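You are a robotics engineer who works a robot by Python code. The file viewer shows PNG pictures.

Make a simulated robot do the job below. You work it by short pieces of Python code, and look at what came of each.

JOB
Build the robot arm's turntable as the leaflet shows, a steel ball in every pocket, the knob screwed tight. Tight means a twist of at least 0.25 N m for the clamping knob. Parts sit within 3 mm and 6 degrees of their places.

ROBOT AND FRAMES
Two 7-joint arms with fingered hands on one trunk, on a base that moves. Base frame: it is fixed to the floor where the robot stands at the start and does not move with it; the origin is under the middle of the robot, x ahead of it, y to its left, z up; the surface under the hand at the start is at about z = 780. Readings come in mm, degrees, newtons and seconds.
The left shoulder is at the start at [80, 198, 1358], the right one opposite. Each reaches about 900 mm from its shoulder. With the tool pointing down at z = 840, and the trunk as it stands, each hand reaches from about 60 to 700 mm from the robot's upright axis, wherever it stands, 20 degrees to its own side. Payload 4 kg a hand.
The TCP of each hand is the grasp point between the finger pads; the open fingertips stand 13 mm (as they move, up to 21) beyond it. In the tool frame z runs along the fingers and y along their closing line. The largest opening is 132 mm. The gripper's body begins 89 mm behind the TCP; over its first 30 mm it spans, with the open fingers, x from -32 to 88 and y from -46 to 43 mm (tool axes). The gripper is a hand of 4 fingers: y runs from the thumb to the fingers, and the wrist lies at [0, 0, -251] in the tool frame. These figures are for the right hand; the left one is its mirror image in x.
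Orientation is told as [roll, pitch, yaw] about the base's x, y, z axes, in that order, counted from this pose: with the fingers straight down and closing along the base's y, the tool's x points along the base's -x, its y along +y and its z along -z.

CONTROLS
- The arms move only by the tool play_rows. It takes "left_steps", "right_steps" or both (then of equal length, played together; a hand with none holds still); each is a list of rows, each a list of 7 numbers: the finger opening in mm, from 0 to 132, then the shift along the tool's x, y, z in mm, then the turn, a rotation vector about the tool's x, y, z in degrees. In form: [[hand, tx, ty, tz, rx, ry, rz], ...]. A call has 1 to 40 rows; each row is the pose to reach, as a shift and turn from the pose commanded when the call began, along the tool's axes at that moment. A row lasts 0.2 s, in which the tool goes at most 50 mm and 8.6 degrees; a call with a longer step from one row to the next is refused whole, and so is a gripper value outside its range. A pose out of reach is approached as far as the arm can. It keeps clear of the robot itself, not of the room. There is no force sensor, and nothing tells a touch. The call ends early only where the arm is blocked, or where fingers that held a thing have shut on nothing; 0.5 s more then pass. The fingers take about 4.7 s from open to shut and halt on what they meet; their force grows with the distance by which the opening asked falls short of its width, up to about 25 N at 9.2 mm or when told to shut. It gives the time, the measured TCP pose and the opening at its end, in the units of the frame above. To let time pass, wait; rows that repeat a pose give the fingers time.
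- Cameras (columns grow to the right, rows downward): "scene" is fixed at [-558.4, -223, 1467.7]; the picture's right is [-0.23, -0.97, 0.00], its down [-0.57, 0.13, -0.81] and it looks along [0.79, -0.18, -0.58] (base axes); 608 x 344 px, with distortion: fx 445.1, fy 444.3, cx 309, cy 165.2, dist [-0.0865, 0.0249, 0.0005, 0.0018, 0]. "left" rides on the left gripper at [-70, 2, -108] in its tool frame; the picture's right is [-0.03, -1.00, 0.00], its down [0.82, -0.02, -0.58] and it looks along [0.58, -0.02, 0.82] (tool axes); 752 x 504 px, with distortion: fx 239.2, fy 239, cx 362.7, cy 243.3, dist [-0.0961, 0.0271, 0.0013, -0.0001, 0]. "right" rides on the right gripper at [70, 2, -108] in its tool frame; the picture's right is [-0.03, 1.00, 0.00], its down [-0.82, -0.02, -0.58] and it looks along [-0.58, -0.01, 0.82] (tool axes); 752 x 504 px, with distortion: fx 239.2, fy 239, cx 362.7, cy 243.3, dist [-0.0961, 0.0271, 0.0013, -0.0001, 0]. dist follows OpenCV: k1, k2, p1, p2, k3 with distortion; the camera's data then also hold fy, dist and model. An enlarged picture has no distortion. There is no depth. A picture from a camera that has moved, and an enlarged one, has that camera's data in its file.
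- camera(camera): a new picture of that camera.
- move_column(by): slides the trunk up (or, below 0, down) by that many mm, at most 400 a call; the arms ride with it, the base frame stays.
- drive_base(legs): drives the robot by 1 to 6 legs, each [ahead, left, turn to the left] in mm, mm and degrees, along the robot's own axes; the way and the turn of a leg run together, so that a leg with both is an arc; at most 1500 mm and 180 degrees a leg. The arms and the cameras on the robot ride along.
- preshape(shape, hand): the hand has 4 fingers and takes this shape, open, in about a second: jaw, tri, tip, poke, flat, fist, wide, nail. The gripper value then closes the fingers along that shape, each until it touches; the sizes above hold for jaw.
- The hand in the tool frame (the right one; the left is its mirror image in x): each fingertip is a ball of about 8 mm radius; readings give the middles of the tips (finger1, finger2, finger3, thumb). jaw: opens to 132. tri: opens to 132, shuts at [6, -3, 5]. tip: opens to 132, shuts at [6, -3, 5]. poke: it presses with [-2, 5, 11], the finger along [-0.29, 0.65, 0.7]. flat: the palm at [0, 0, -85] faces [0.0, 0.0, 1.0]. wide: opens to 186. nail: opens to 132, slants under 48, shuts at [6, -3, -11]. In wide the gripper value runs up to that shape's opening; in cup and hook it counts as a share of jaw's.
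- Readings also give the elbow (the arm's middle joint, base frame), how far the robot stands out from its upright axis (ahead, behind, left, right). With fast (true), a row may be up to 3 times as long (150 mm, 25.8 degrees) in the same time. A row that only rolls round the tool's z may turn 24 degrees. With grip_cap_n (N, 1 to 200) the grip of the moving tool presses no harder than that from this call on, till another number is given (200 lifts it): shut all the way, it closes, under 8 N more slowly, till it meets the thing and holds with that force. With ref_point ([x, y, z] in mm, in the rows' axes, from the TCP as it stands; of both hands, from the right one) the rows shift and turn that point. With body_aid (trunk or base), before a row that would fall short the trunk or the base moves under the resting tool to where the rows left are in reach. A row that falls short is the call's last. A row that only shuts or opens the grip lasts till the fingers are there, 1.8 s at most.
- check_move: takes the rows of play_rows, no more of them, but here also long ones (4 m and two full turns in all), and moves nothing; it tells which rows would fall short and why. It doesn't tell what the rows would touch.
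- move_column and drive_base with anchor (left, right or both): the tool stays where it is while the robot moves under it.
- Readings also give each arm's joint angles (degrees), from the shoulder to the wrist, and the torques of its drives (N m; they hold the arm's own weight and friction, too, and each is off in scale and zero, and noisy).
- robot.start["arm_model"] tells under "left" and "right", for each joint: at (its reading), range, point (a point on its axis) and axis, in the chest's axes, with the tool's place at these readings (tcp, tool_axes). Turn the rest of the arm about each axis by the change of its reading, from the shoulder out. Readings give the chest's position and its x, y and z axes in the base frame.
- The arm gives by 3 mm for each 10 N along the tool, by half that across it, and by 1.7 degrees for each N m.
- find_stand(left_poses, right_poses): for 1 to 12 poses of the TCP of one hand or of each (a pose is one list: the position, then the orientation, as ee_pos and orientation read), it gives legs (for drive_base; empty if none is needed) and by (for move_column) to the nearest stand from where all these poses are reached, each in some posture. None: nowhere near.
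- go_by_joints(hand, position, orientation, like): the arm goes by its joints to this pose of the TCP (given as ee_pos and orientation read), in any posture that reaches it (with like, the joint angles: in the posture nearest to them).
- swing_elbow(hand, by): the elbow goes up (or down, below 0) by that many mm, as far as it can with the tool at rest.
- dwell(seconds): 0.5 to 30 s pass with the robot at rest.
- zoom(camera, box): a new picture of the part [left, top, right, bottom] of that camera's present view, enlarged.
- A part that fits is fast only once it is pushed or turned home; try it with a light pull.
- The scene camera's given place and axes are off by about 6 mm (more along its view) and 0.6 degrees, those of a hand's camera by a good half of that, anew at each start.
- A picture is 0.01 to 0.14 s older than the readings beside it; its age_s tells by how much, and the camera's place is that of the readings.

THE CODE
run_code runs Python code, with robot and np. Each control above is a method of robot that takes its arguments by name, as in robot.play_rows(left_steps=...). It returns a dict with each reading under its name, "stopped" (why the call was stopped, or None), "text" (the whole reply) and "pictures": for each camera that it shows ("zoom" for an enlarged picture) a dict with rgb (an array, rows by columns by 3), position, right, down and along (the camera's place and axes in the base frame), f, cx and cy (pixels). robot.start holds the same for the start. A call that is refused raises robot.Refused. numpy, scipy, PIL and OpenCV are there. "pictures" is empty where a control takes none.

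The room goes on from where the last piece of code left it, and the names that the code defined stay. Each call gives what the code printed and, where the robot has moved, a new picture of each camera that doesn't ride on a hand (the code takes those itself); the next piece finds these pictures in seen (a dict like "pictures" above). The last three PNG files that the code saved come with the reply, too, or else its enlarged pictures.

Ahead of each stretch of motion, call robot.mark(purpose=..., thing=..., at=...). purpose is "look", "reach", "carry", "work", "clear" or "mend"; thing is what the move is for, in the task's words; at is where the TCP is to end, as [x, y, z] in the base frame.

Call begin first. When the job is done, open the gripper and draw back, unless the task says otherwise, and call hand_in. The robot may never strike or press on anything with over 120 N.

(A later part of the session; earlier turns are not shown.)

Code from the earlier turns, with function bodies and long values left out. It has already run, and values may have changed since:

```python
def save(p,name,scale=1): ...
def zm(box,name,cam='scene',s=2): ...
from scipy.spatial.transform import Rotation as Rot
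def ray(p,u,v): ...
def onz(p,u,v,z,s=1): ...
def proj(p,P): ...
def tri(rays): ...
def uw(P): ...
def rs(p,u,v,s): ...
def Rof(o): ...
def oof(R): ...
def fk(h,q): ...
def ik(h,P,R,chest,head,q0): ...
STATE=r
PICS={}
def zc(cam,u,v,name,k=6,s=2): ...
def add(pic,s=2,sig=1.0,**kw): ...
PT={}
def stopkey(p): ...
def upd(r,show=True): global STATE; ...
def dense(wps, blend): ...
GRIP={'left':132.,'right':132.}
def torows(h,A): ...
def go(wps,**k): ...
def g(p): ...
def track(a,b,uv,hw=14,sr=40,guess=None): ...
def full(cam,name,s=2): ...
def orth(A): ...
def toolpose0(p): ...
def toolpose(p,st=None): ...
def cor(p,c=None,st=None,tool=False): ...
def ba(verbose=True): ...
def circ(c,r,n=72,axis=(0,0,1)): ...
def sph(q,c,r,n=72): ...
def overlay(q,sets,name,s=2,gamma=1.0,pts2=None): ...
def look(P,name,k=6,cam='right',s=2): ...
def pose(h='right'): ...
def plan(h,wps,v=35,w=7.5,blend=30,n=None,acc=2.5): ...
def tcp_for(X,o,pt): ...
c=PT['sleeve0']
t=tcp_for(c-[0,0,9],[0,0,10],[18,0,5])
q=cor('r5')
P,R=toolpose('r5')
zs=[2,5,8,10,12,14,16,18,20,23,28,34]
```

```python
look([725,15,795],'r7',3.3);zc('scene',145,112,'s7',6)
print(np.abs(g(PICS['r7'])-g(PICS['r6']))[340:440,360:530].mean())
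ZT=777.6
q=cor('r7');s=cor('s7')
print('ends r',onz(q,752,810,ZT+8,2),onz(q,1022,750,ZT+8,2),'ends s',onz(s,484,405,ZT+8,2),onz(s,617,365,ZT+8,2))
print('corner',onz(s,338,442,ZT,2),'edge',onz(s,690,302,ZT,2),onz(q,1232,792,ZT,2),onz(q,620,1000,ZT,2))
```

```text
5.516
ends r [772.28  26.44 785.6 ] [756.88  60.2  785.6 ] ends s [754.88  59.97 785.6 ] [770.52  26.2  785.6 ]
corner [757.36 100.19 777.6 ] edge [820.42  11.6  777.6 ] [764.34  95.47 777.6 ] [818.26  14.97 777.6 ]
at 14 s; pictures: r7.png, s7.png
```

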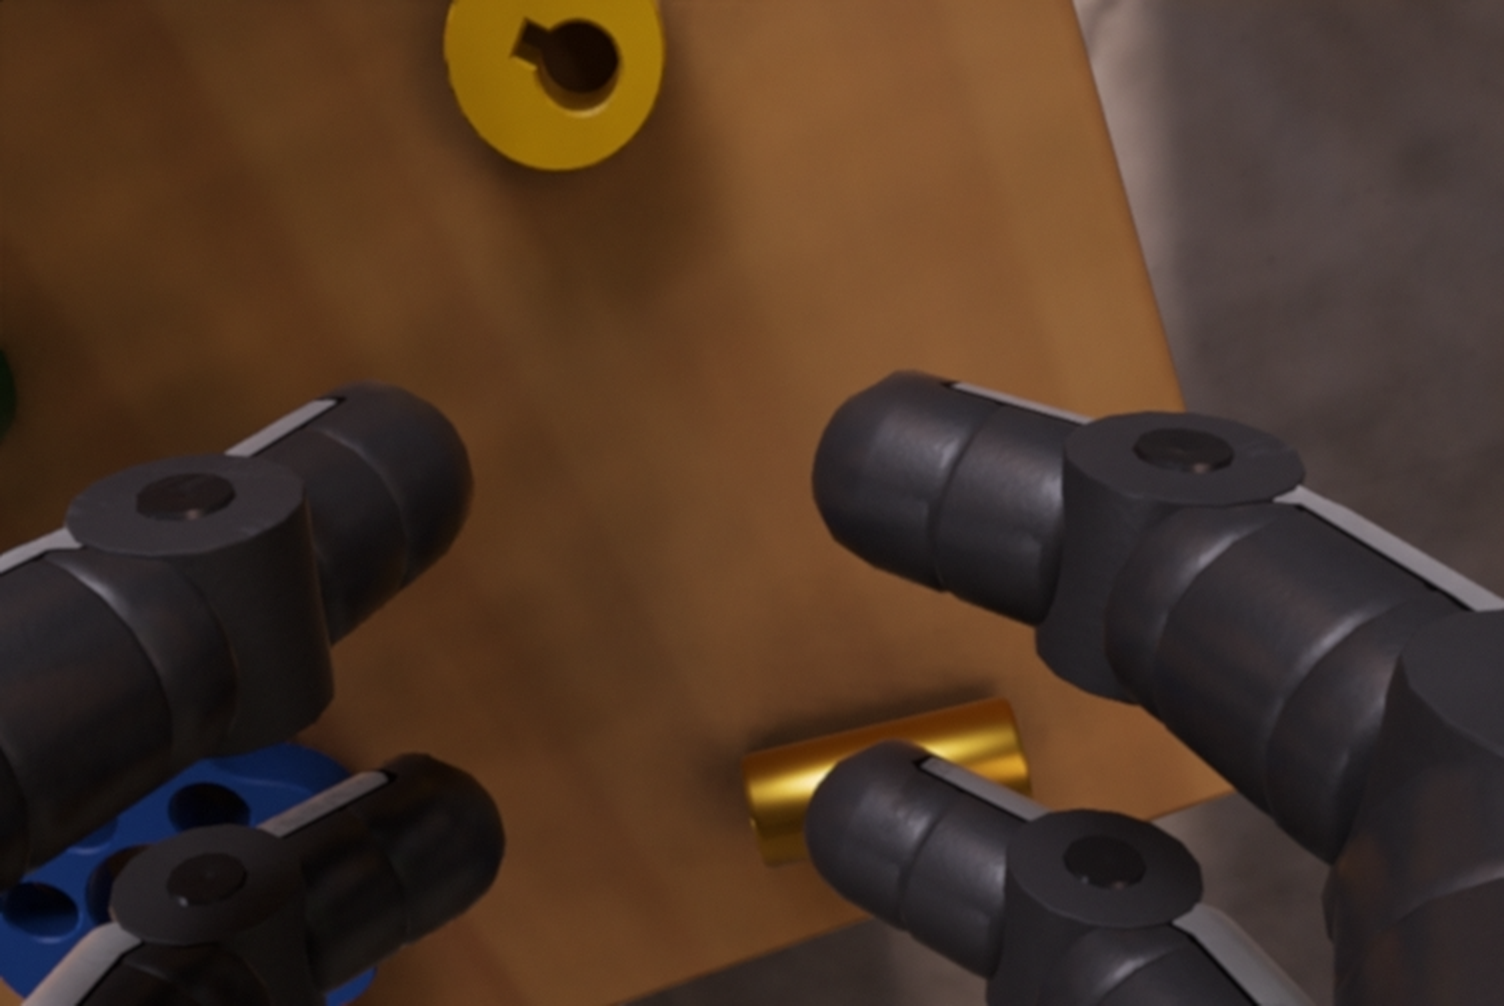

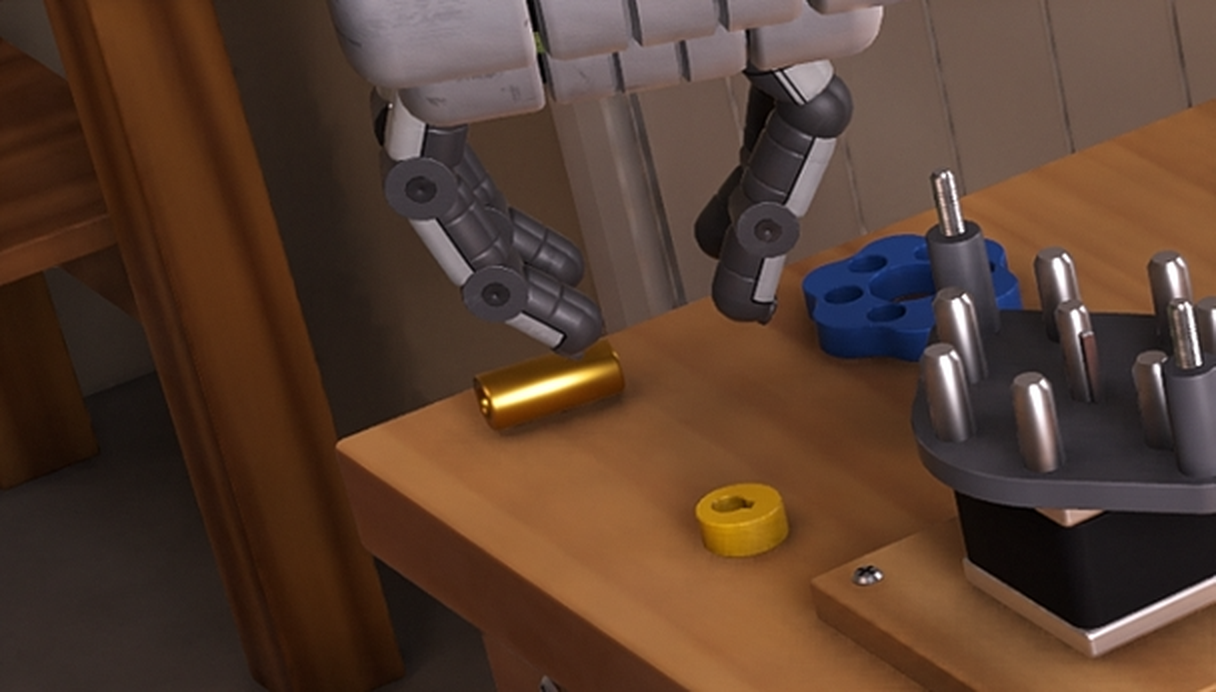

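```python
CH=np.array([156.,104.,0]);HEAD=-18.2
EA=np.array([756.7,60.2,ZT+8]);EB=np.array([772.1,26.4,ZT+8]);dAB=(EB-EA)/np.linalg.norm(EB-EA);print(np.degrees(np.arctan2(dAB[1],dAB[0])))
G=EA+8*dAB
s=cor('s3');print('pin base',[onz(s,560,391,z,2) for z in(808,810,812)],'pintop',[onz(s,565,235,z,2) for z in(855,858,861)],onz(s,925,422,PT['bs1'][2],2),onz(s,190,441,PT['bs1'][2],2))
qn=np.array(STATE['right_joint angles'])
for th in(30,40,45):
  for cz in(1293,1220,1180,1140):
    o=[0,-th,-65.5];q,e,pts=ik('right',tcp_for(G,o,[18,0,5]),Rof(o),CH+[0,0,cz],HEAD,qn);print('pick',th,cz,q.round(0),round(e,1),pts[5].round(0),pts[3].round(0))
for th in(45,50,60):
  for ps in(30,0,-20,-55,-120,-145):
   for cz in(1293,1200):
    o=[0,th,ps];out=[]
    for z in(850,910):
        q,e,pts=ik('right',tcp_for([173,-423,z],o,[18,0,5]),Rof(o),CH+[0,0,cz],HEAD,np.r_[60,qn[1:]]);out.append((q.round(0).tolist(),round(e,1)))
    print('place',th,ps,cz,out)
```

```text
-65.50497947596314
pin base [array([ 175.16, -422.65,  808.  ]), array([ 172.94, -422.03,  810.  ]), array([ 170.72, -421.41,  812.  ])] pintop [array([ 173.22, -422.15,  855.  ]), array([ 169.64, -421.15,  858.  ]), array([ 166.07, -420.15,  861.  ])] [ 157.2  -504.08  798.53] [ 187.25 -339.44  798.53]
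pick 30 1293 [-44.  65. -12.  19. 124.  87. 165.] 14.1 [ 698.  147. 1022.] [ 447.   27. 1151.]
pick 30 1220 [-44.  58.  -4.  33. 116. 107. 148.] 0.0 [ 713.  155. 1017.] [ 440.   24. 1065.]
pick 30 1180 [-44.  55.   1.  40. 110. 118. 138.] 0.0 [ 713.  155. 1017.] [ 437.   22. 1021.]
pick 30 1140 [-44.  54.   5.  43. 105. 126. 130.] 0.0 [ 713.  155. 1017.] [438.  23. 987.]
pick 40 1293 [-47.  63. -12.  19. 113.  89. 170.] 23.2 [ 674.  175. 1004.] [ 434.   41. 1142.]
pick 40 1220 [-48.  69. -12.  19. 109.  99. 162.] 0.5 [697. 190. 994.] [ 446.   49. 1101.]
pick 40 1180 [-48.  58.  -2.  35. 102. 115. 145.] 0.0 [697. 190. 994.] [ 431.   41. 1026.]
pick 40 1140 [-48.  55.   3.  40.  97. 123. 136.] 0.0 [697. 190. 994.] [430.  40. 986.]
pick 45 1293 [-49.  62. -12.  19. 108.  91. 172.] 29.2 [662. 186. 994.] [ 427.   47. 1136.]
pick 45 1220 [-49.  68. -12.  19. 104. 100. 164.] 5.6 [684. 202. 982.] [ 439.   56. 1095.]
pick 45 1180 [-49.  61.  -5.  31.  99. 112. 150.] 0.0 [690. 206. 980.] [ 431.   51. 1034.]
pick 45 1140 [-49.  57.   1.  38.  93. 122. 139.] 0.0 [690. 206. 980.] [427.  48. 988.]
place 45 30 1293 [([34.0, -39.0, 54.0, 83.0, 89.0, 127.0, -45.0], np.float64(0.0)), ([34.0, -48.0, 72.0, 80.0, 84.0, 133.0, -53.0], np.float64(0.0))]
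place 45 30 1200 [([34.0, -54.0, 82.0, 78.0, 82.0, 136.0, -57.0], np.float64(0.0)), ([34.0, -60.0, 95.0, 76.0, 75.0, 144.0, -67.0], np.float64(0.0))]
place 45 0 1293 [([40.0, -30.0, 84.0, 31.0, 87.0, 139.0, -26.0], np.float64(0.0)), ([40.0, -35.0, 95.0, 32.0, 77.0, 150.0, -40.0], np.float64(0.0))]
place 45 0 1200 [([40.0, -35.0, 95.0, 38.0, 63.0, 164.0, -56.0], np.float64(1.1)), ([42.0, -37.0, 95.0, 48.0, 59.0, 164.0, -64.0], np.float64(38.5))]
place 45 -20 1293 [([46.0, -12.0, 87.0, 2.0, 93.0, 142.0, -11.0], np.float64(0.0)), ([46.0, -17.0, 95.0, 8.0, 74.0, 162.0, -34.0], np.float64(0.0))]
place 45 -20 1200 [([46.0, -11.0, 95.0, 3.0, 71.0, 164.0, -37.0], np.float64(21.5)), ([48.0, -6.0, 95.0, 2.0, 68.0, 164.0, -41.0], np.float64(63.4))]
place 45 -55 1293 [([58.0, 9.0, 66.0, 2.0, 88.0, 164.0, -8.0], np.float64(6.8)), ([59.0, -2.0, 83.0, 2.0, 87.0, 164.0, -11.0], np.float64(47.6))]
place 45 -55 1200 [([59.0, -9.0, 94.0, 2.0, 86.0, 164.0, -13.0], np.float64(67.5)), ([60.0, -6.0, 95.0, 2.0, 84.0, 164.0, -16.0], np.float64(106.2))]
place 45 -120 1293 [([83.0, 10.0, 64.0, 2.0, 121.0, 164.0, 37.0], np.float64(9.8)), ([82.0, -1.0, 82.0, 2.0, 123.0, 164.0, 40.0], np.float64(51.4))]
place 45 -120 1200 [([82.0, -8.0, 93.0, 2.0, 124.0, 164.0, 42.0], np.float64(71.7)), ([81.0, -6.0, 95.0, 2.0, 126.0, 164.0, 44.0], np.float64(110.3))]
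place 45 -145 1293 [([92.0, -4.0, 72.0, 13.0, 133.0, 164.0, 56.0], np.float64(0.0)), ([91.0, -9.0, 91.0, 2.0, 134.0, 164.0, 58.0], np.float64(14.9))]
place 45 -145 1200 [([91.0, -10.0, 95.0, 2.0, 135.0, 164.0, 60.0], np.float64(34.2)), ([90.0, -6.0, 95.0, 2.0, 138.0, 164.0, 64.0], np.float64(76.8))]
place 50 30 1293 [([31.0, -38.0, 53.0, 81.0, 84.0, 128.0, -43.0], np.float64(0.0)), ([31.0, -47.0, 70.0, 78.0, 79.0, 133.0, -51.0], np.float64(0.0))]
place 50 30 1200 [([31.0, -52.0, 80.0, 76.0, 77.0, 136.0, -55.0], np.float64(0.0)), ([31.0, -60.0, 95.0, 73.0, 72.0, 142.0, -63.0], np.float64(0.0))]
place 50 0 1293 [([38.0, -27.0, 85.0, 22.0, 85.0, 139.0, -23.0], np.float64(0.0)), ([38.0, -32.0, 95.0, 25.0, 73.0, 151.0, -38.0], np.float64(0.0))]
place 50 0 1200 [([38.0, -33.0, 95.0, 32.0, 59.0, 164.0, -55.0], np.float64(1.8)), ([40.0, -35.0, 95.0, 42.0, 55.0, 164.0, -63.0], np.float64(38.2))]
place 50 -20 1293 [([45.0, -7.0, 80.0, 2.0, 86.0, 147.0, -15.0], np.float64(0.0)), ([45.0, -12.0, 92.0, 2.0, 69.0, 164.0, -34.0], np.float64(1.1))]
place 50 -20 1200 [([45.0, -12.0, 95.0, 2.0, 68.0, 164.0, -37.0], np.float64(21.0)), ([47.0, -8.0, 95.0, 2.0, 64.0, 164.0, -42.0], np.float64(63.6))]
place 50 -55 1293 [([58.0, 17.0, 55.0, 2.0, 87.0, 164.0, -8.0], np.float64(19.9)), ([58.0, 3.0, 75.0, 2.0, 85.0, 164.0, -11.0], np.float64(63.7))]
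place 50 -55 1200 [([59.0, -5.0, 88.0, 2.0, 84.0, 164.0, -13.0], np.float64(84.4)), ([59.0, -8.0, 95.0, 2.0, 81.0, 164.0, -17.0], np.float64(120.3))]
place 50 -120 1293 [([83.0, 19.0, 51.0, 2.0, 122.0, 164.0, 37.0], np.float64(22.4)), ([83.0, 82.0, -26.0, 2.0, 134.0, 149.0, 46.0], np.float64(58.6))]
place 50 -120 1200 [([83.0, 85.0, -26.0, 2.0, 126.0, 159.0, 38.0], np.float64(69.7)), ([82.0, 89.0, -26.0, 2.0, 122.0, 164.0, 35.0], np.float64(93.5))]
place 50 -145 1293 [([93.0, 2.0, 69.0, 6.0, 135.0, 164.0, 54.0], np.float64(0.0)), ([92.0, -7.0, 86.0, 2.0, 137.0, 164.0, 58.0], np.float64(29.0))]
place 50 -145 1200 [([92.0, -12.0, 95.0, 2.0, 138.0, 164.0, 60.0], np.float64(46.5)), ([90.0, -8.0, 95.0, 2.0, 141.0, 164.0, 65.0], np.float64(84.0))]
place 60 30 1293 [([26.0, -35.0, 50.0, 74.0, 75.0, 129.0, -38.0], np.float64(0.0)), ([26.0, -44.0, 66.0, 73.0, 70.0, 135.0, -47.0], np.float64(0.0))]
place 60 30 1200 [([26.0, -49.0, 75.0, 72.0, 67.0, 137.0, -51.0], np.float64(0.0)), ([26.0, -57.0, 90.0, 70.0, 62.0, 142.0, -59.0], np.float64(0.0))]
place 60 0 1293 [([35.0, -17.0, 84.0, 2.0, 80.0, 139.0, -15.0], np.float64(0.0)), ([35.0, -24.0, 95.0, 7.0, 68.0, 151.0, -32.0], np.float64(0.0))]
place 60 0 1200 [([35.0, -27.0, 95.0, 17.0, 53.0, 164.0, -50.0], np.float64(2.4)), ([37.0, -31.0, 95.0, 30.0, 48.0, 164.0, -60.0], np.float64(37.6))]
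place 60 -20 1293 [([43.0, 3.0, 66.0, 2.0, 70.0, 160.0, -24.0], np.float64(0.0)), ([43.0, -8.0, 83.0, 2.0, 63.0, 164.0, -34.0], np.float64(25.4))]
place 60 -20 1200 [([44.0, -13.0, 92.0, 2.0, 62.0, 164.0, -37.0], np.float64(40.5)), ([45.0, -12.0, 95.0, 2.0, 57.0, 164.0, -43.0], np.float64(71.2))]
place 60 -55 1293 [([57.0, 76.0, -26.0, 2.0, 106.0, 143.0, 17.0], np.float64(8.7)), ([57.0, 80.0, -26.0, 2.0, 90.0, 160.0, 1.0], np.float64(33.1))]
place 60 -55 1200 [([57.0, 82.0, -26.0, 2.0, 86.0, 164.0, -3.0], np.float64(48.6)), ([58.0, 86.0, -26.0, 2.0, 85.0, 164.0, -6.0], np.float64(88.8))]
place 60 -120 1293 [([84.0, 76.0, -26.0, 2.0, 140.0, 144.0, 48.0], np.float64(5.8)), ([84.0, 80.0, -26.0, 2.0, 125.0, 162.0, 34.0], np.float64(30.1))]
place 60 -120 1200 [([83.0, 82.0, -26.0, 2.0, 123.0, 164.0, 33.0], np.float64(46.8)), ([83.0, 86.0, -26.0, 2.0, 124.0, 164.0, 35.0], np.float64(88.5))]
place 60 -145 1293 [([94.0, 15.0, 52.0, 2.0, 139.0, 164.0, 52.0], np.float64(17.0)), ([93.0, 0.0, 74.0, 2.0, 142.0, 164.0, 58.0], np.float64(55.9))]
place 60 -145 1200 [([92.0, -7.0, 86.0, 2.0, 144.0, 164.0, 61.0], np.float64(73.5)), ([91.0, -11.0, 95.0, 2.0, 148.0, 164.0, 67.0], np.float64(102.9))]
at 14 s; pictures: none, as the robot has not moved
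```

```python
OP=[0,-40,-65.5]
robot.mark(purpose='mend',thing='brass sleeve',at=tcp_for(G,OP,[18,0,5]).tolist())
r=upd(robot.move_column(by=-100,anchor='right'))
t=tcp_for(G+[0,0,28],OP,[18,0,5]);print(t)
rows,A=plan('right',[[*t,*OP,28]],v=25,w=7.5)
ck=robot.check_move(right_steps=rows)['text'];print(ck)
if ck.startswith('every'):
    upd(robot.play_rows(right_steps=rows))
    look(G+8*dAB+[0,0,10],'r8',3.3);zc('scene',145,112,'s8',6);full('left','l8')
```

```text
t 17.5 stopped None pos [719.7, 3.2, 843.4] ori [0.0, 0.1, 9.9] grip 28.5 
 tips [[17.9, 21.4, 5.2], [-17.8, 23.9, 6.2], [-17.8, -22.2, 4.9], [18.1, -22.7, 4.7]] 
 q [-29.6, 36.7, 21.2, 52.2, 124.4, 142.1, 35.8] tau [-0.3, 18.16, 11.06, 6.1, -0.24, -0.14, -0.04] chest z 1219.0
[764.4  43.3 829. ]
every row is in reach
right fingertips at the last pose, as now bent (base frame): [[779.0, 62.0, 814.0], [792.0, 37.0, 836.0], [751.0, 19.0, 837.0], [739.0, 44.0, 814.0]]
t 20.6 stopped None pos [764.2, 43.2, 829.5] ori [0.0, -40.5, -65.4] grip 28.5 
 tips [[17.9, 21.4, 5.2], [-17.4, 22.0, 6.2], [-17.8, -22.2, 4.9], [18.1, -22.7, 4.7]] 
 q [-47.7, 58.4, -4.6, 35.7, 102.6, 113.2, 147.0] tau [-0.26, 19.96, 11.54, 6.25, -0.76, -0.45, -0.1] chest z 1219.6
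at 21 s; pictures: scene, r8.png, s8.png, l8.png
```

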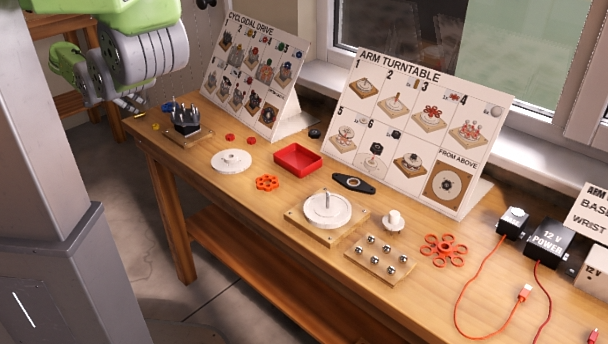

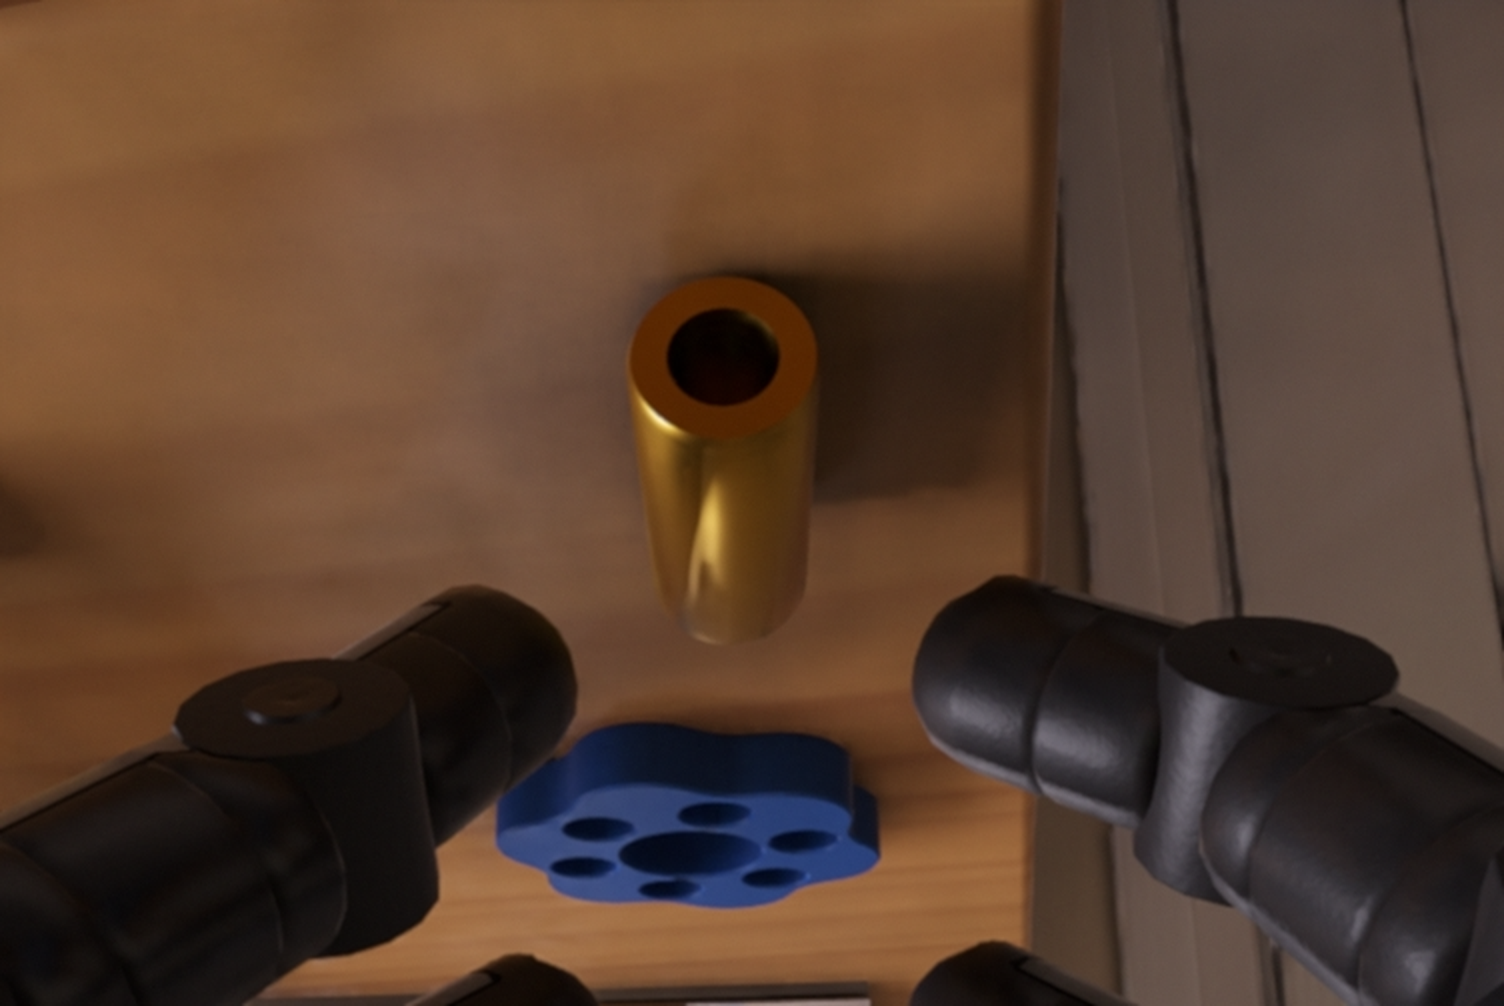

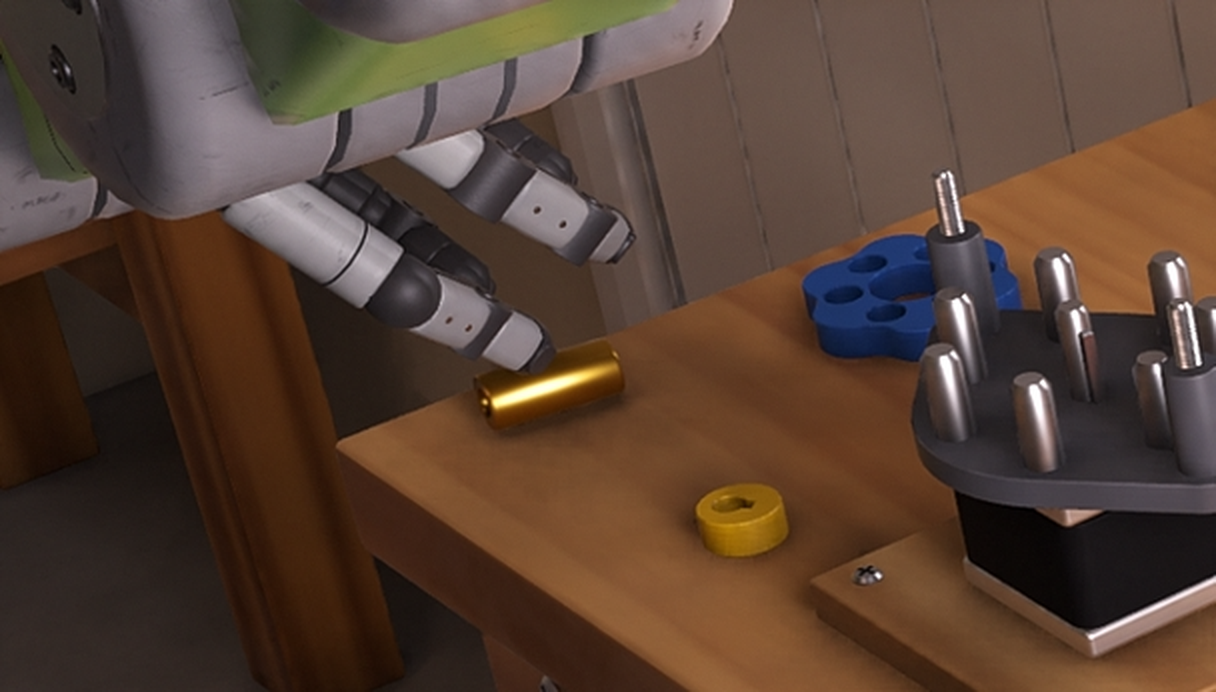

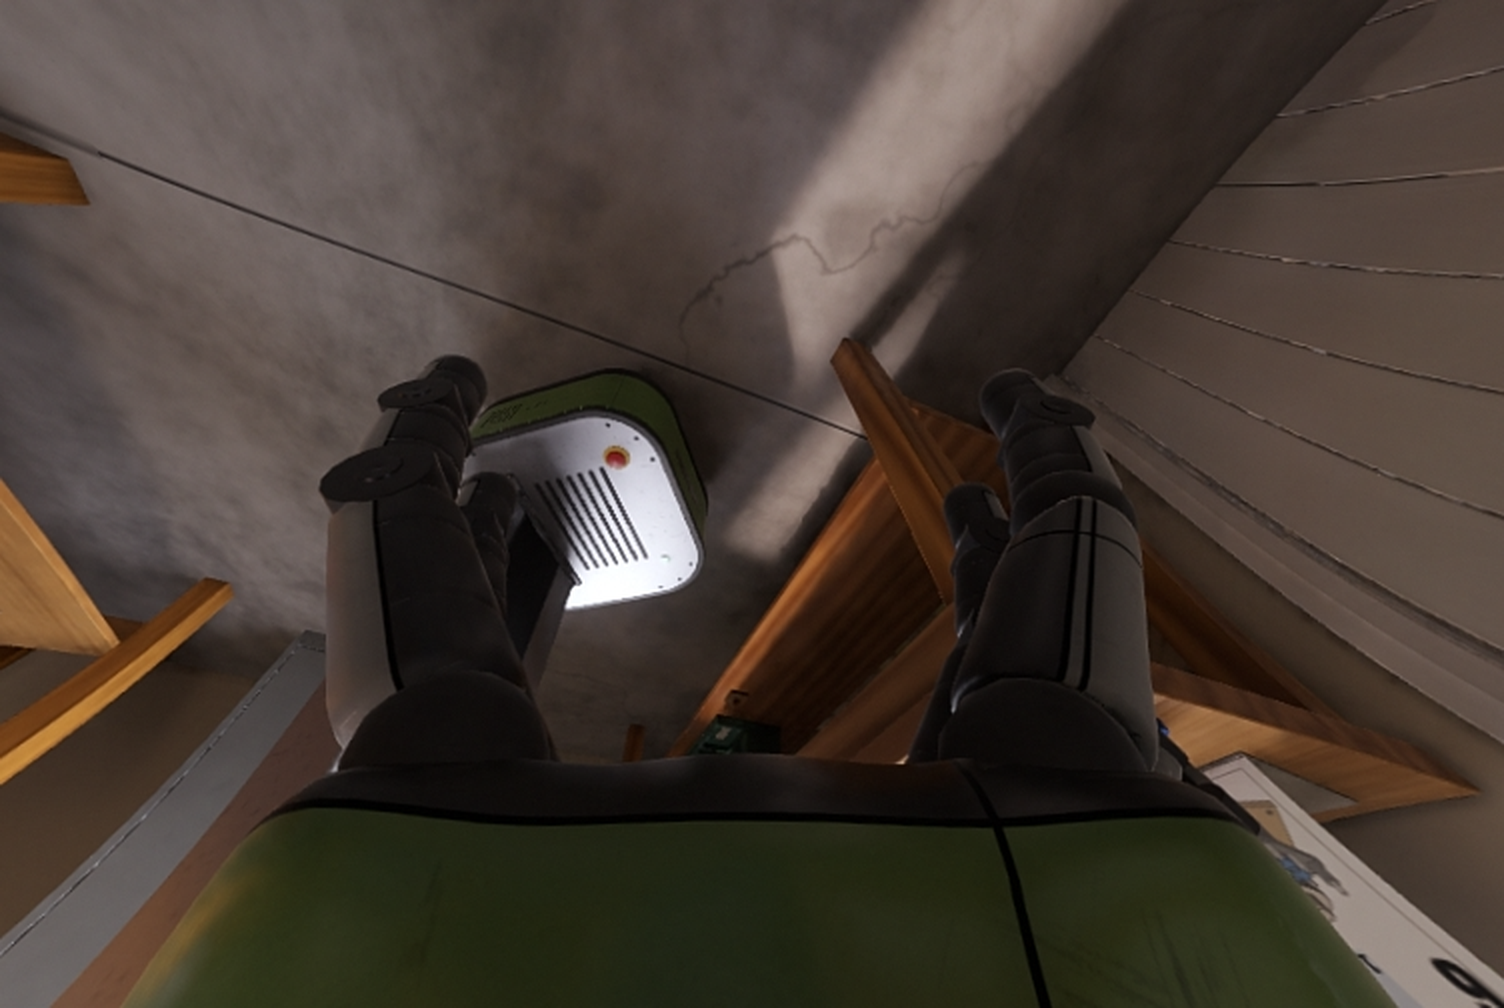

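```python
add('r8',slA=(723,357),blue=(691,854));add('s8',slA=(484,405));add('r3b',blue=(364,540));add('r7',yel=(579,67));add('r7',sig=3,slA=(1019,750))
ba(['sleeve0','slA','blue','yel','bs1','orange'])
EA=PT['slA'];d=Rot.from_euler('z',-65.5,degrees=True).apply([1,0,0])
for n,f in[('r8','a.png'),('r7','b.png')]:
    q=cor(n);P,R=toolpose(n)
    overlay(q,[circ(EA,7.6,72,d),circ(EA,4.6,72,d),circ(EA+36*d,8,72,d)]+[sph(q,P+R@t_,8) for t_ in [[18,22,5],[18,-22,5]]],f,gamma=.7)
P,R=toolpose('r8');print(P+R@[18,0,5],oof(R),EA+8*d)
```

```text
rms 0.32 bad [] stop rms [0.28 0.2  0.22 0.02 0.01 0.01]
scene [-5.07  1.55  1.49  0.16 -0.47 -0.2 ] +- [2.43 3.68 2.43 0.18 0.11 0.11]
left [-1.62  1.37 -1.22  0.09 -0.29 -0.22] +- [1.07 0.99 0.84 0.12 0.14 0.11]
right [-2.24  0.82  0.89  0.03  0.07 -0.2 ] +- [0.34 0.37 0.36 0.15 0.13 0.1 ]
sleeve0 [700.65  -0.08 815.27] +- [0.47 0.38 0.81]
orange [ 327.62 -306.92  789.51] +- [0.75 0.68 1.14]
bs1 [ 254.91 -436.78  799.11] +- [0.77 0.76 1.18]
yel [681.25 -10.09 789.14] +- [0.45 0.38 0.89]
slA [755.03  58.97 788.8 ] +- [0.56 0.59 0.73]
blue [798.07 -52.07 790.61] +- [0.58 0.65 0.84]
[759.82  52.48 813.74] [ -0.02 -40.43 -65.31] [758.35  51.69 788.8 ]
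at 21 s; pictures: a.png, b.png
```

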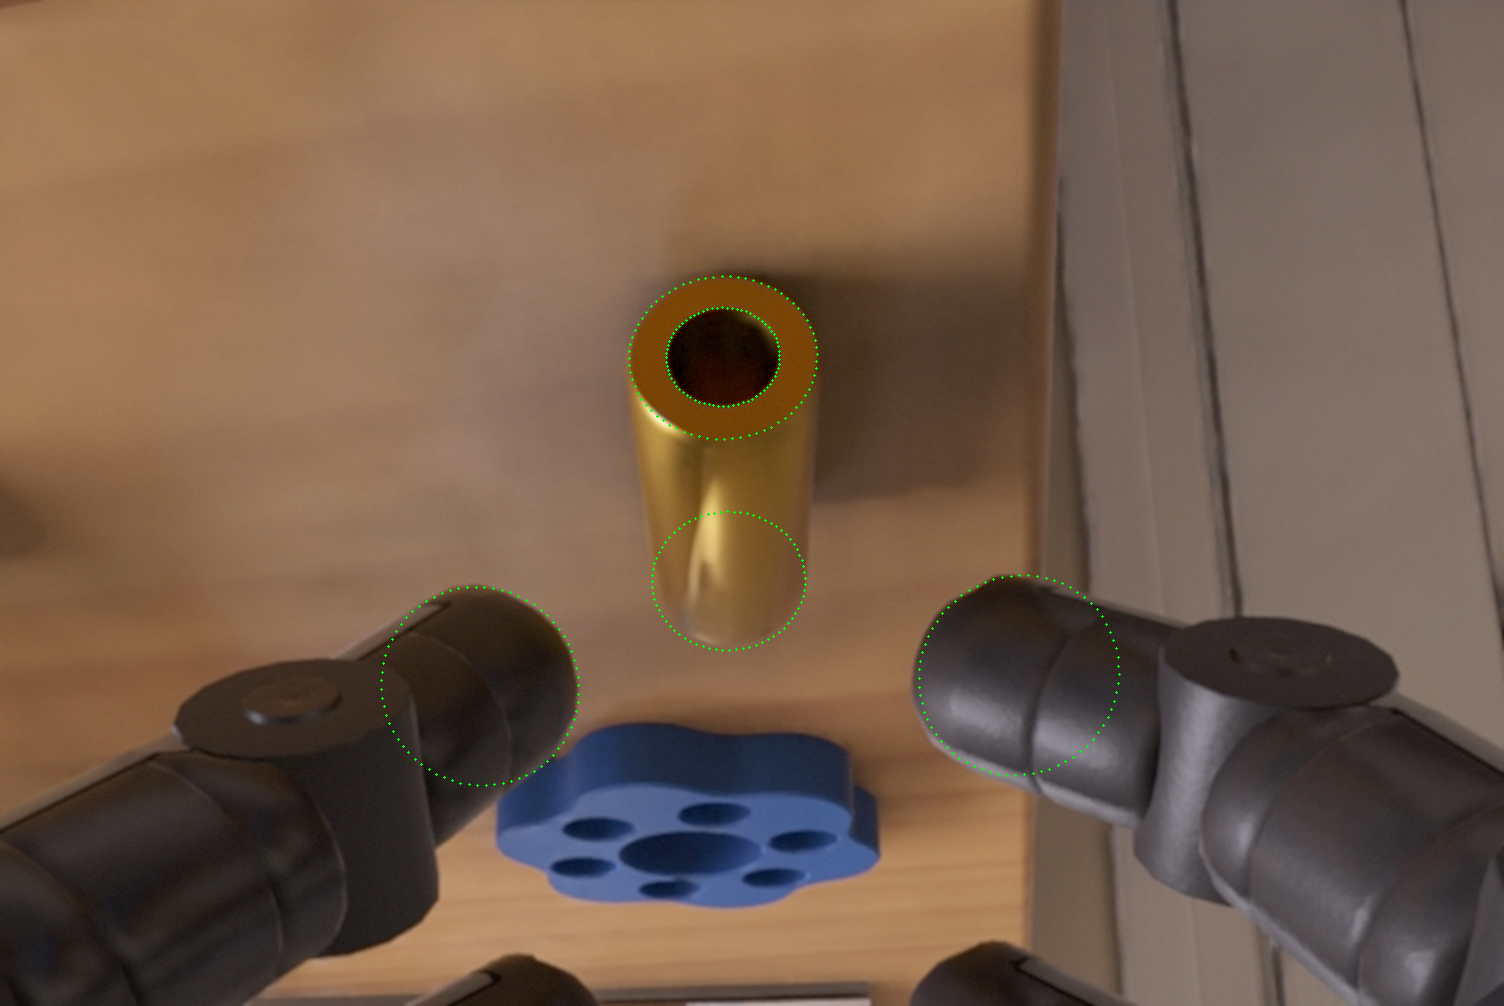

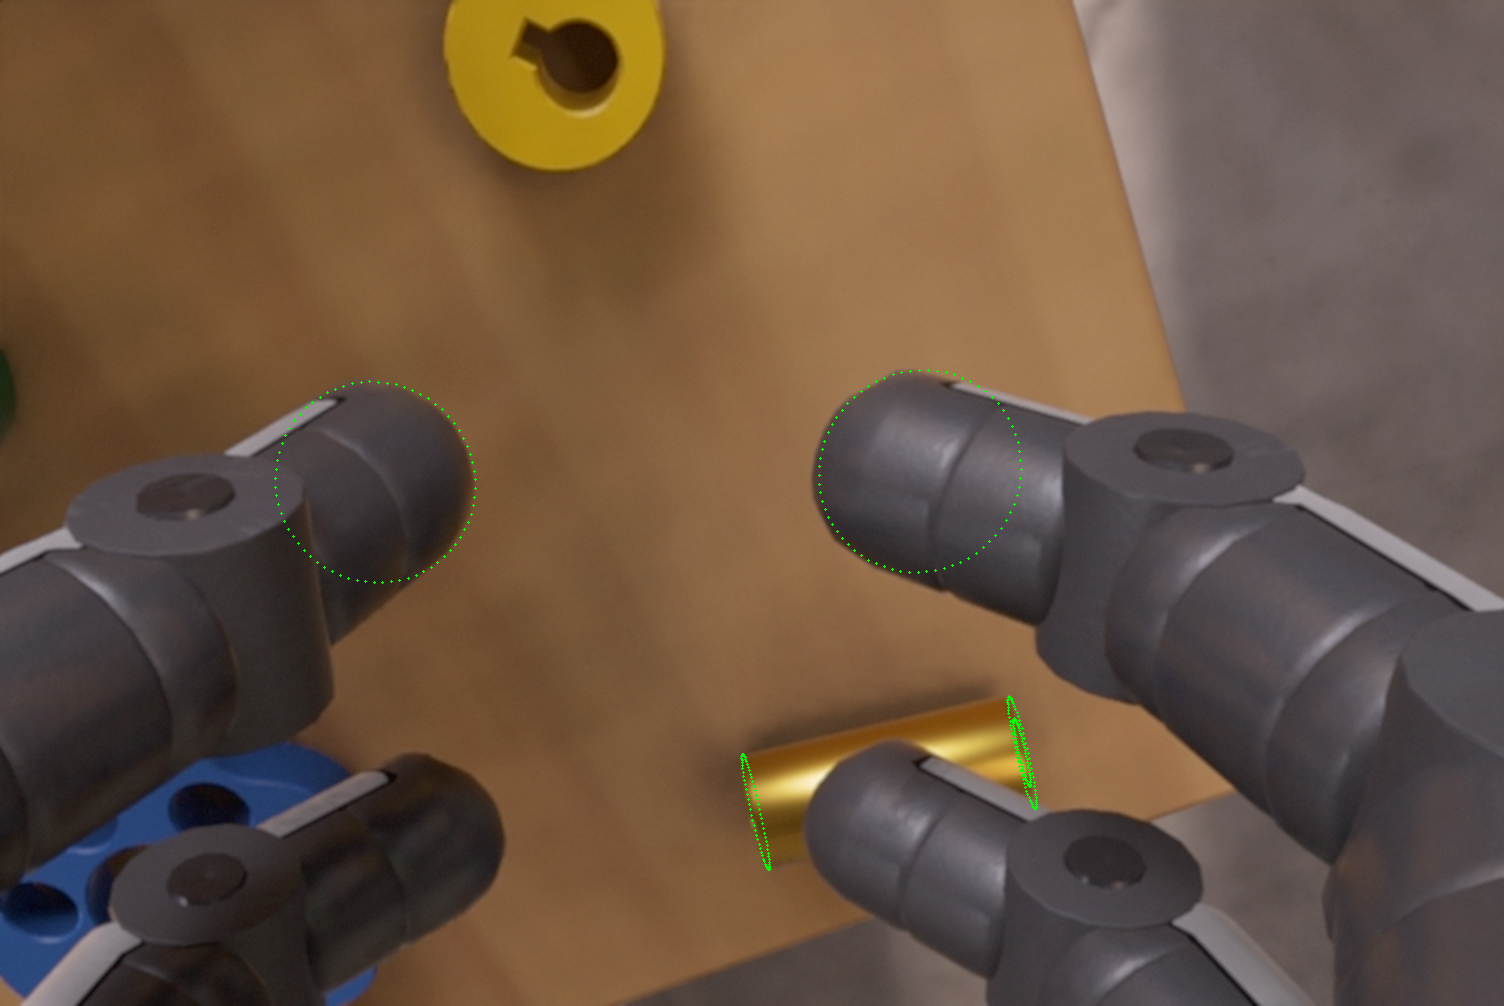

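```python
G=EA+8*d+[0,0,0.4];t=tcp_for(G,OP,[18,-0.2,5])
go([[*t,*OP,24]],v=9,acc=1.5)
look(G,'r9',4)
q=cor('r9');P,R=toolpose('r9')
overlay(q,[circ(EA,7.6,72,d),circ(EA,4.6,72,d),circ(EA+35.6*d,7.7,72,d),circ(G,7.8,36,d)]+[sph(q,P+R@t_,8) for t_ in [[18,20,5],[18,-20,5]]]+[np.array([P+R@[18,y,5] for y in range(-20,21)])],'r9.png',gamma=.7);print(P+R@[18,0,5]-G)
```

```text
t 21.9 stopped None pos [763.3, 44.4, 805.3] ori [0.0, -39.6, -65.4] grip 23.4 
 tips [[18.4, 19.8, 4.8], [-17.1, 20.2, 5.0], [-18.6, -20.4, 6.2], [17.7, -20.8, 6.1]] 
 q [-47.6, 61.9, -8.3, 30.2, 106.6, 106.9, 153.7] tau [-0.05, 18.69, 9.4, 4.89, -0.34, -0.33, -0.04] chest z 1219.7
[0.93 1.58 1.16]
at 22 s; pictures: scene, r9.png
```

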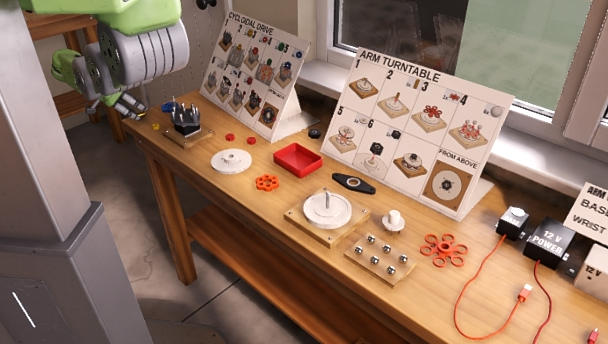

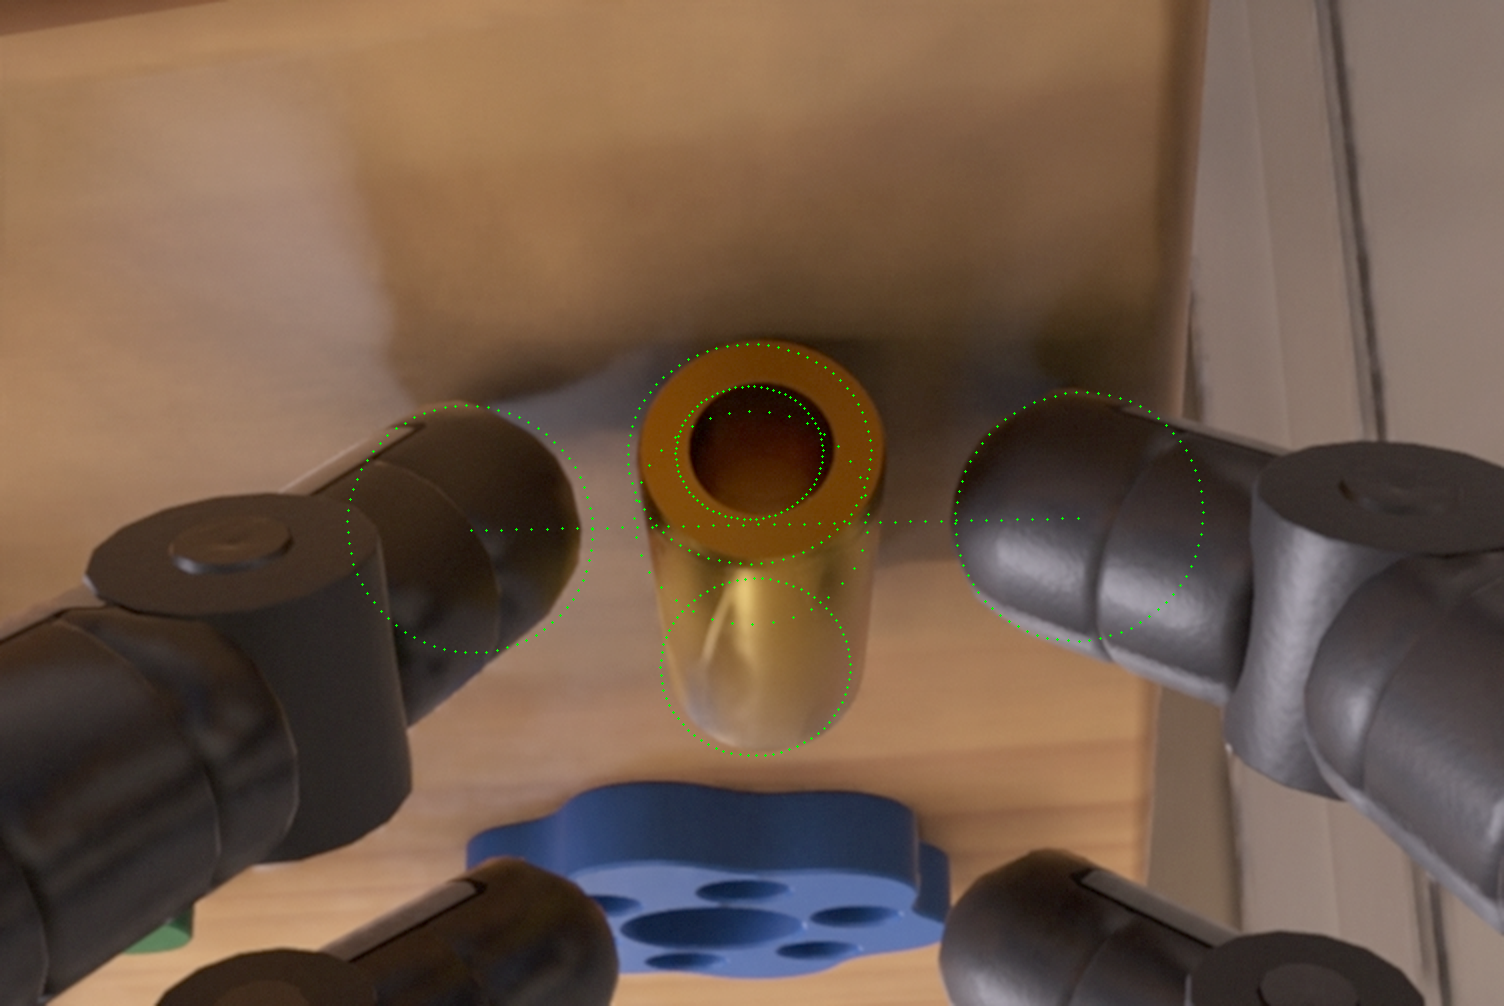

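```python
def grip(wd,cap=None,n=1):
    k={} if cap is None else dict(grip_cap_n=cap)
    r=robot.play_rows(right_steps=[[wd,0,0,0,0,0,0]]*n,**k);GRIP['right']=wd;return upd(r)
grip(0,12)
look(G,'r10',4);
```

```text
t 23.3 stopped None pos [763.9, 44.0, 805.4] ori [0.1, -39.5, -65.5] grip 5.5 
 tips [[17.7, 15.4, 5.4], [-17.9, 5.4, 3.7], [-18.2, -4.9, 5.1], [18.2, -9.4, 4.3]] 
 q [-47.5, 61.8, -8.3, 30.3, 106.7, 106.7, 153.8] tau [-0.26, 17.91, 9.38, 5.08, -0.43, -0.03, -0.13] chest z 1219.6
at 23 s; pictures: scene, r10.png
```

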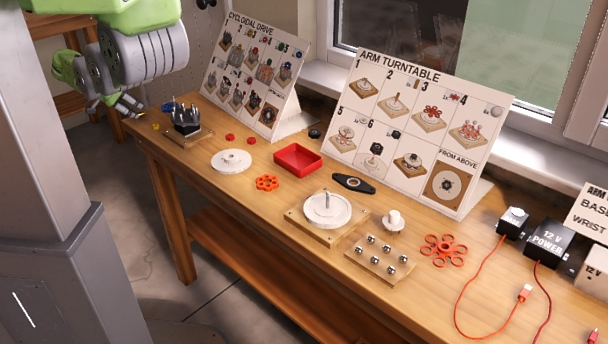

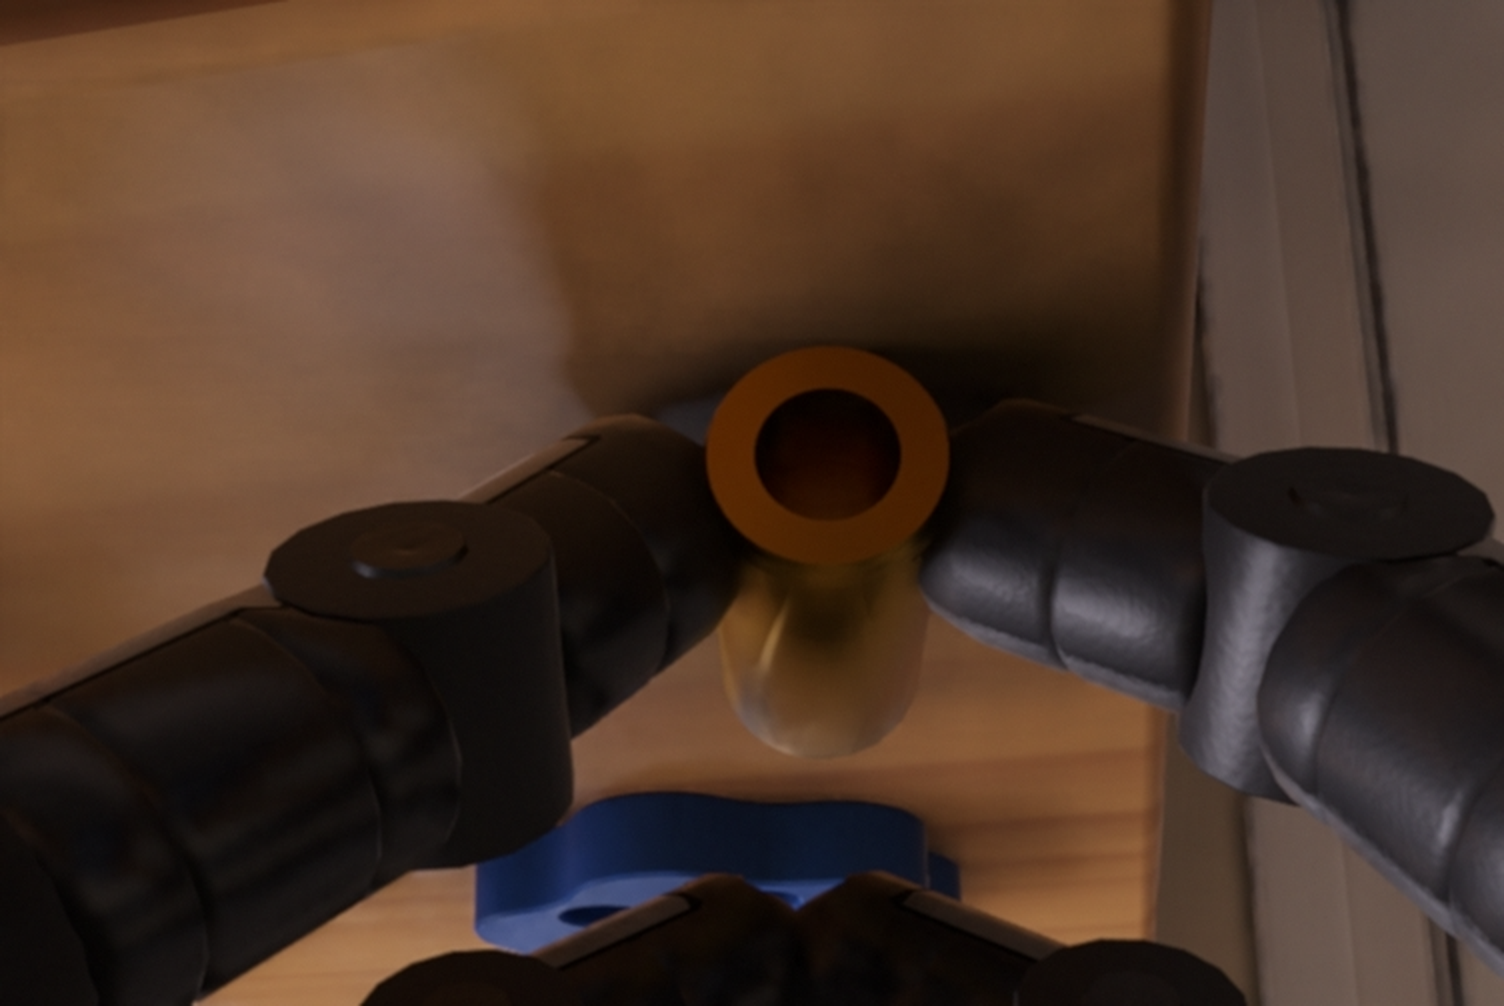

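```python
robot.mark(purpose='carry',thing='brass sleeve',at=[187,-416,838])
P,R=pose()
go([[P[0]-1,P[1]-1,P[2]+15,*OP,0],[P[0]-14,P[1]-10,P[2]+40,*OP,0]],v=12,acc=2)
P,R=pose();look(P+R@[18,0,5],'r11',4);zc('scene',145,112,'s11',6);
```

```text
t 24.8 stopped None pos [749.8, 34.1, 845.8] ori [0.1, -40.1, -65.8] grip 4.3 
 tips [[18.2, 14.8, 5.9], [-17.9, 5.7, 3.9], [-19.1, -6.1, 3.6], [19.1, -10.6, 5.9]] 
 q [-47.5, 49.0, 2.5, 46.5, 96.6, 123.3, 136.0] tau [-0.55, 19.97, 10.65, 6.11, -0.96, -0.68, -0.02] chest z 1219.6
at 25 s; pictures: scene, r11.png, s11.png
```

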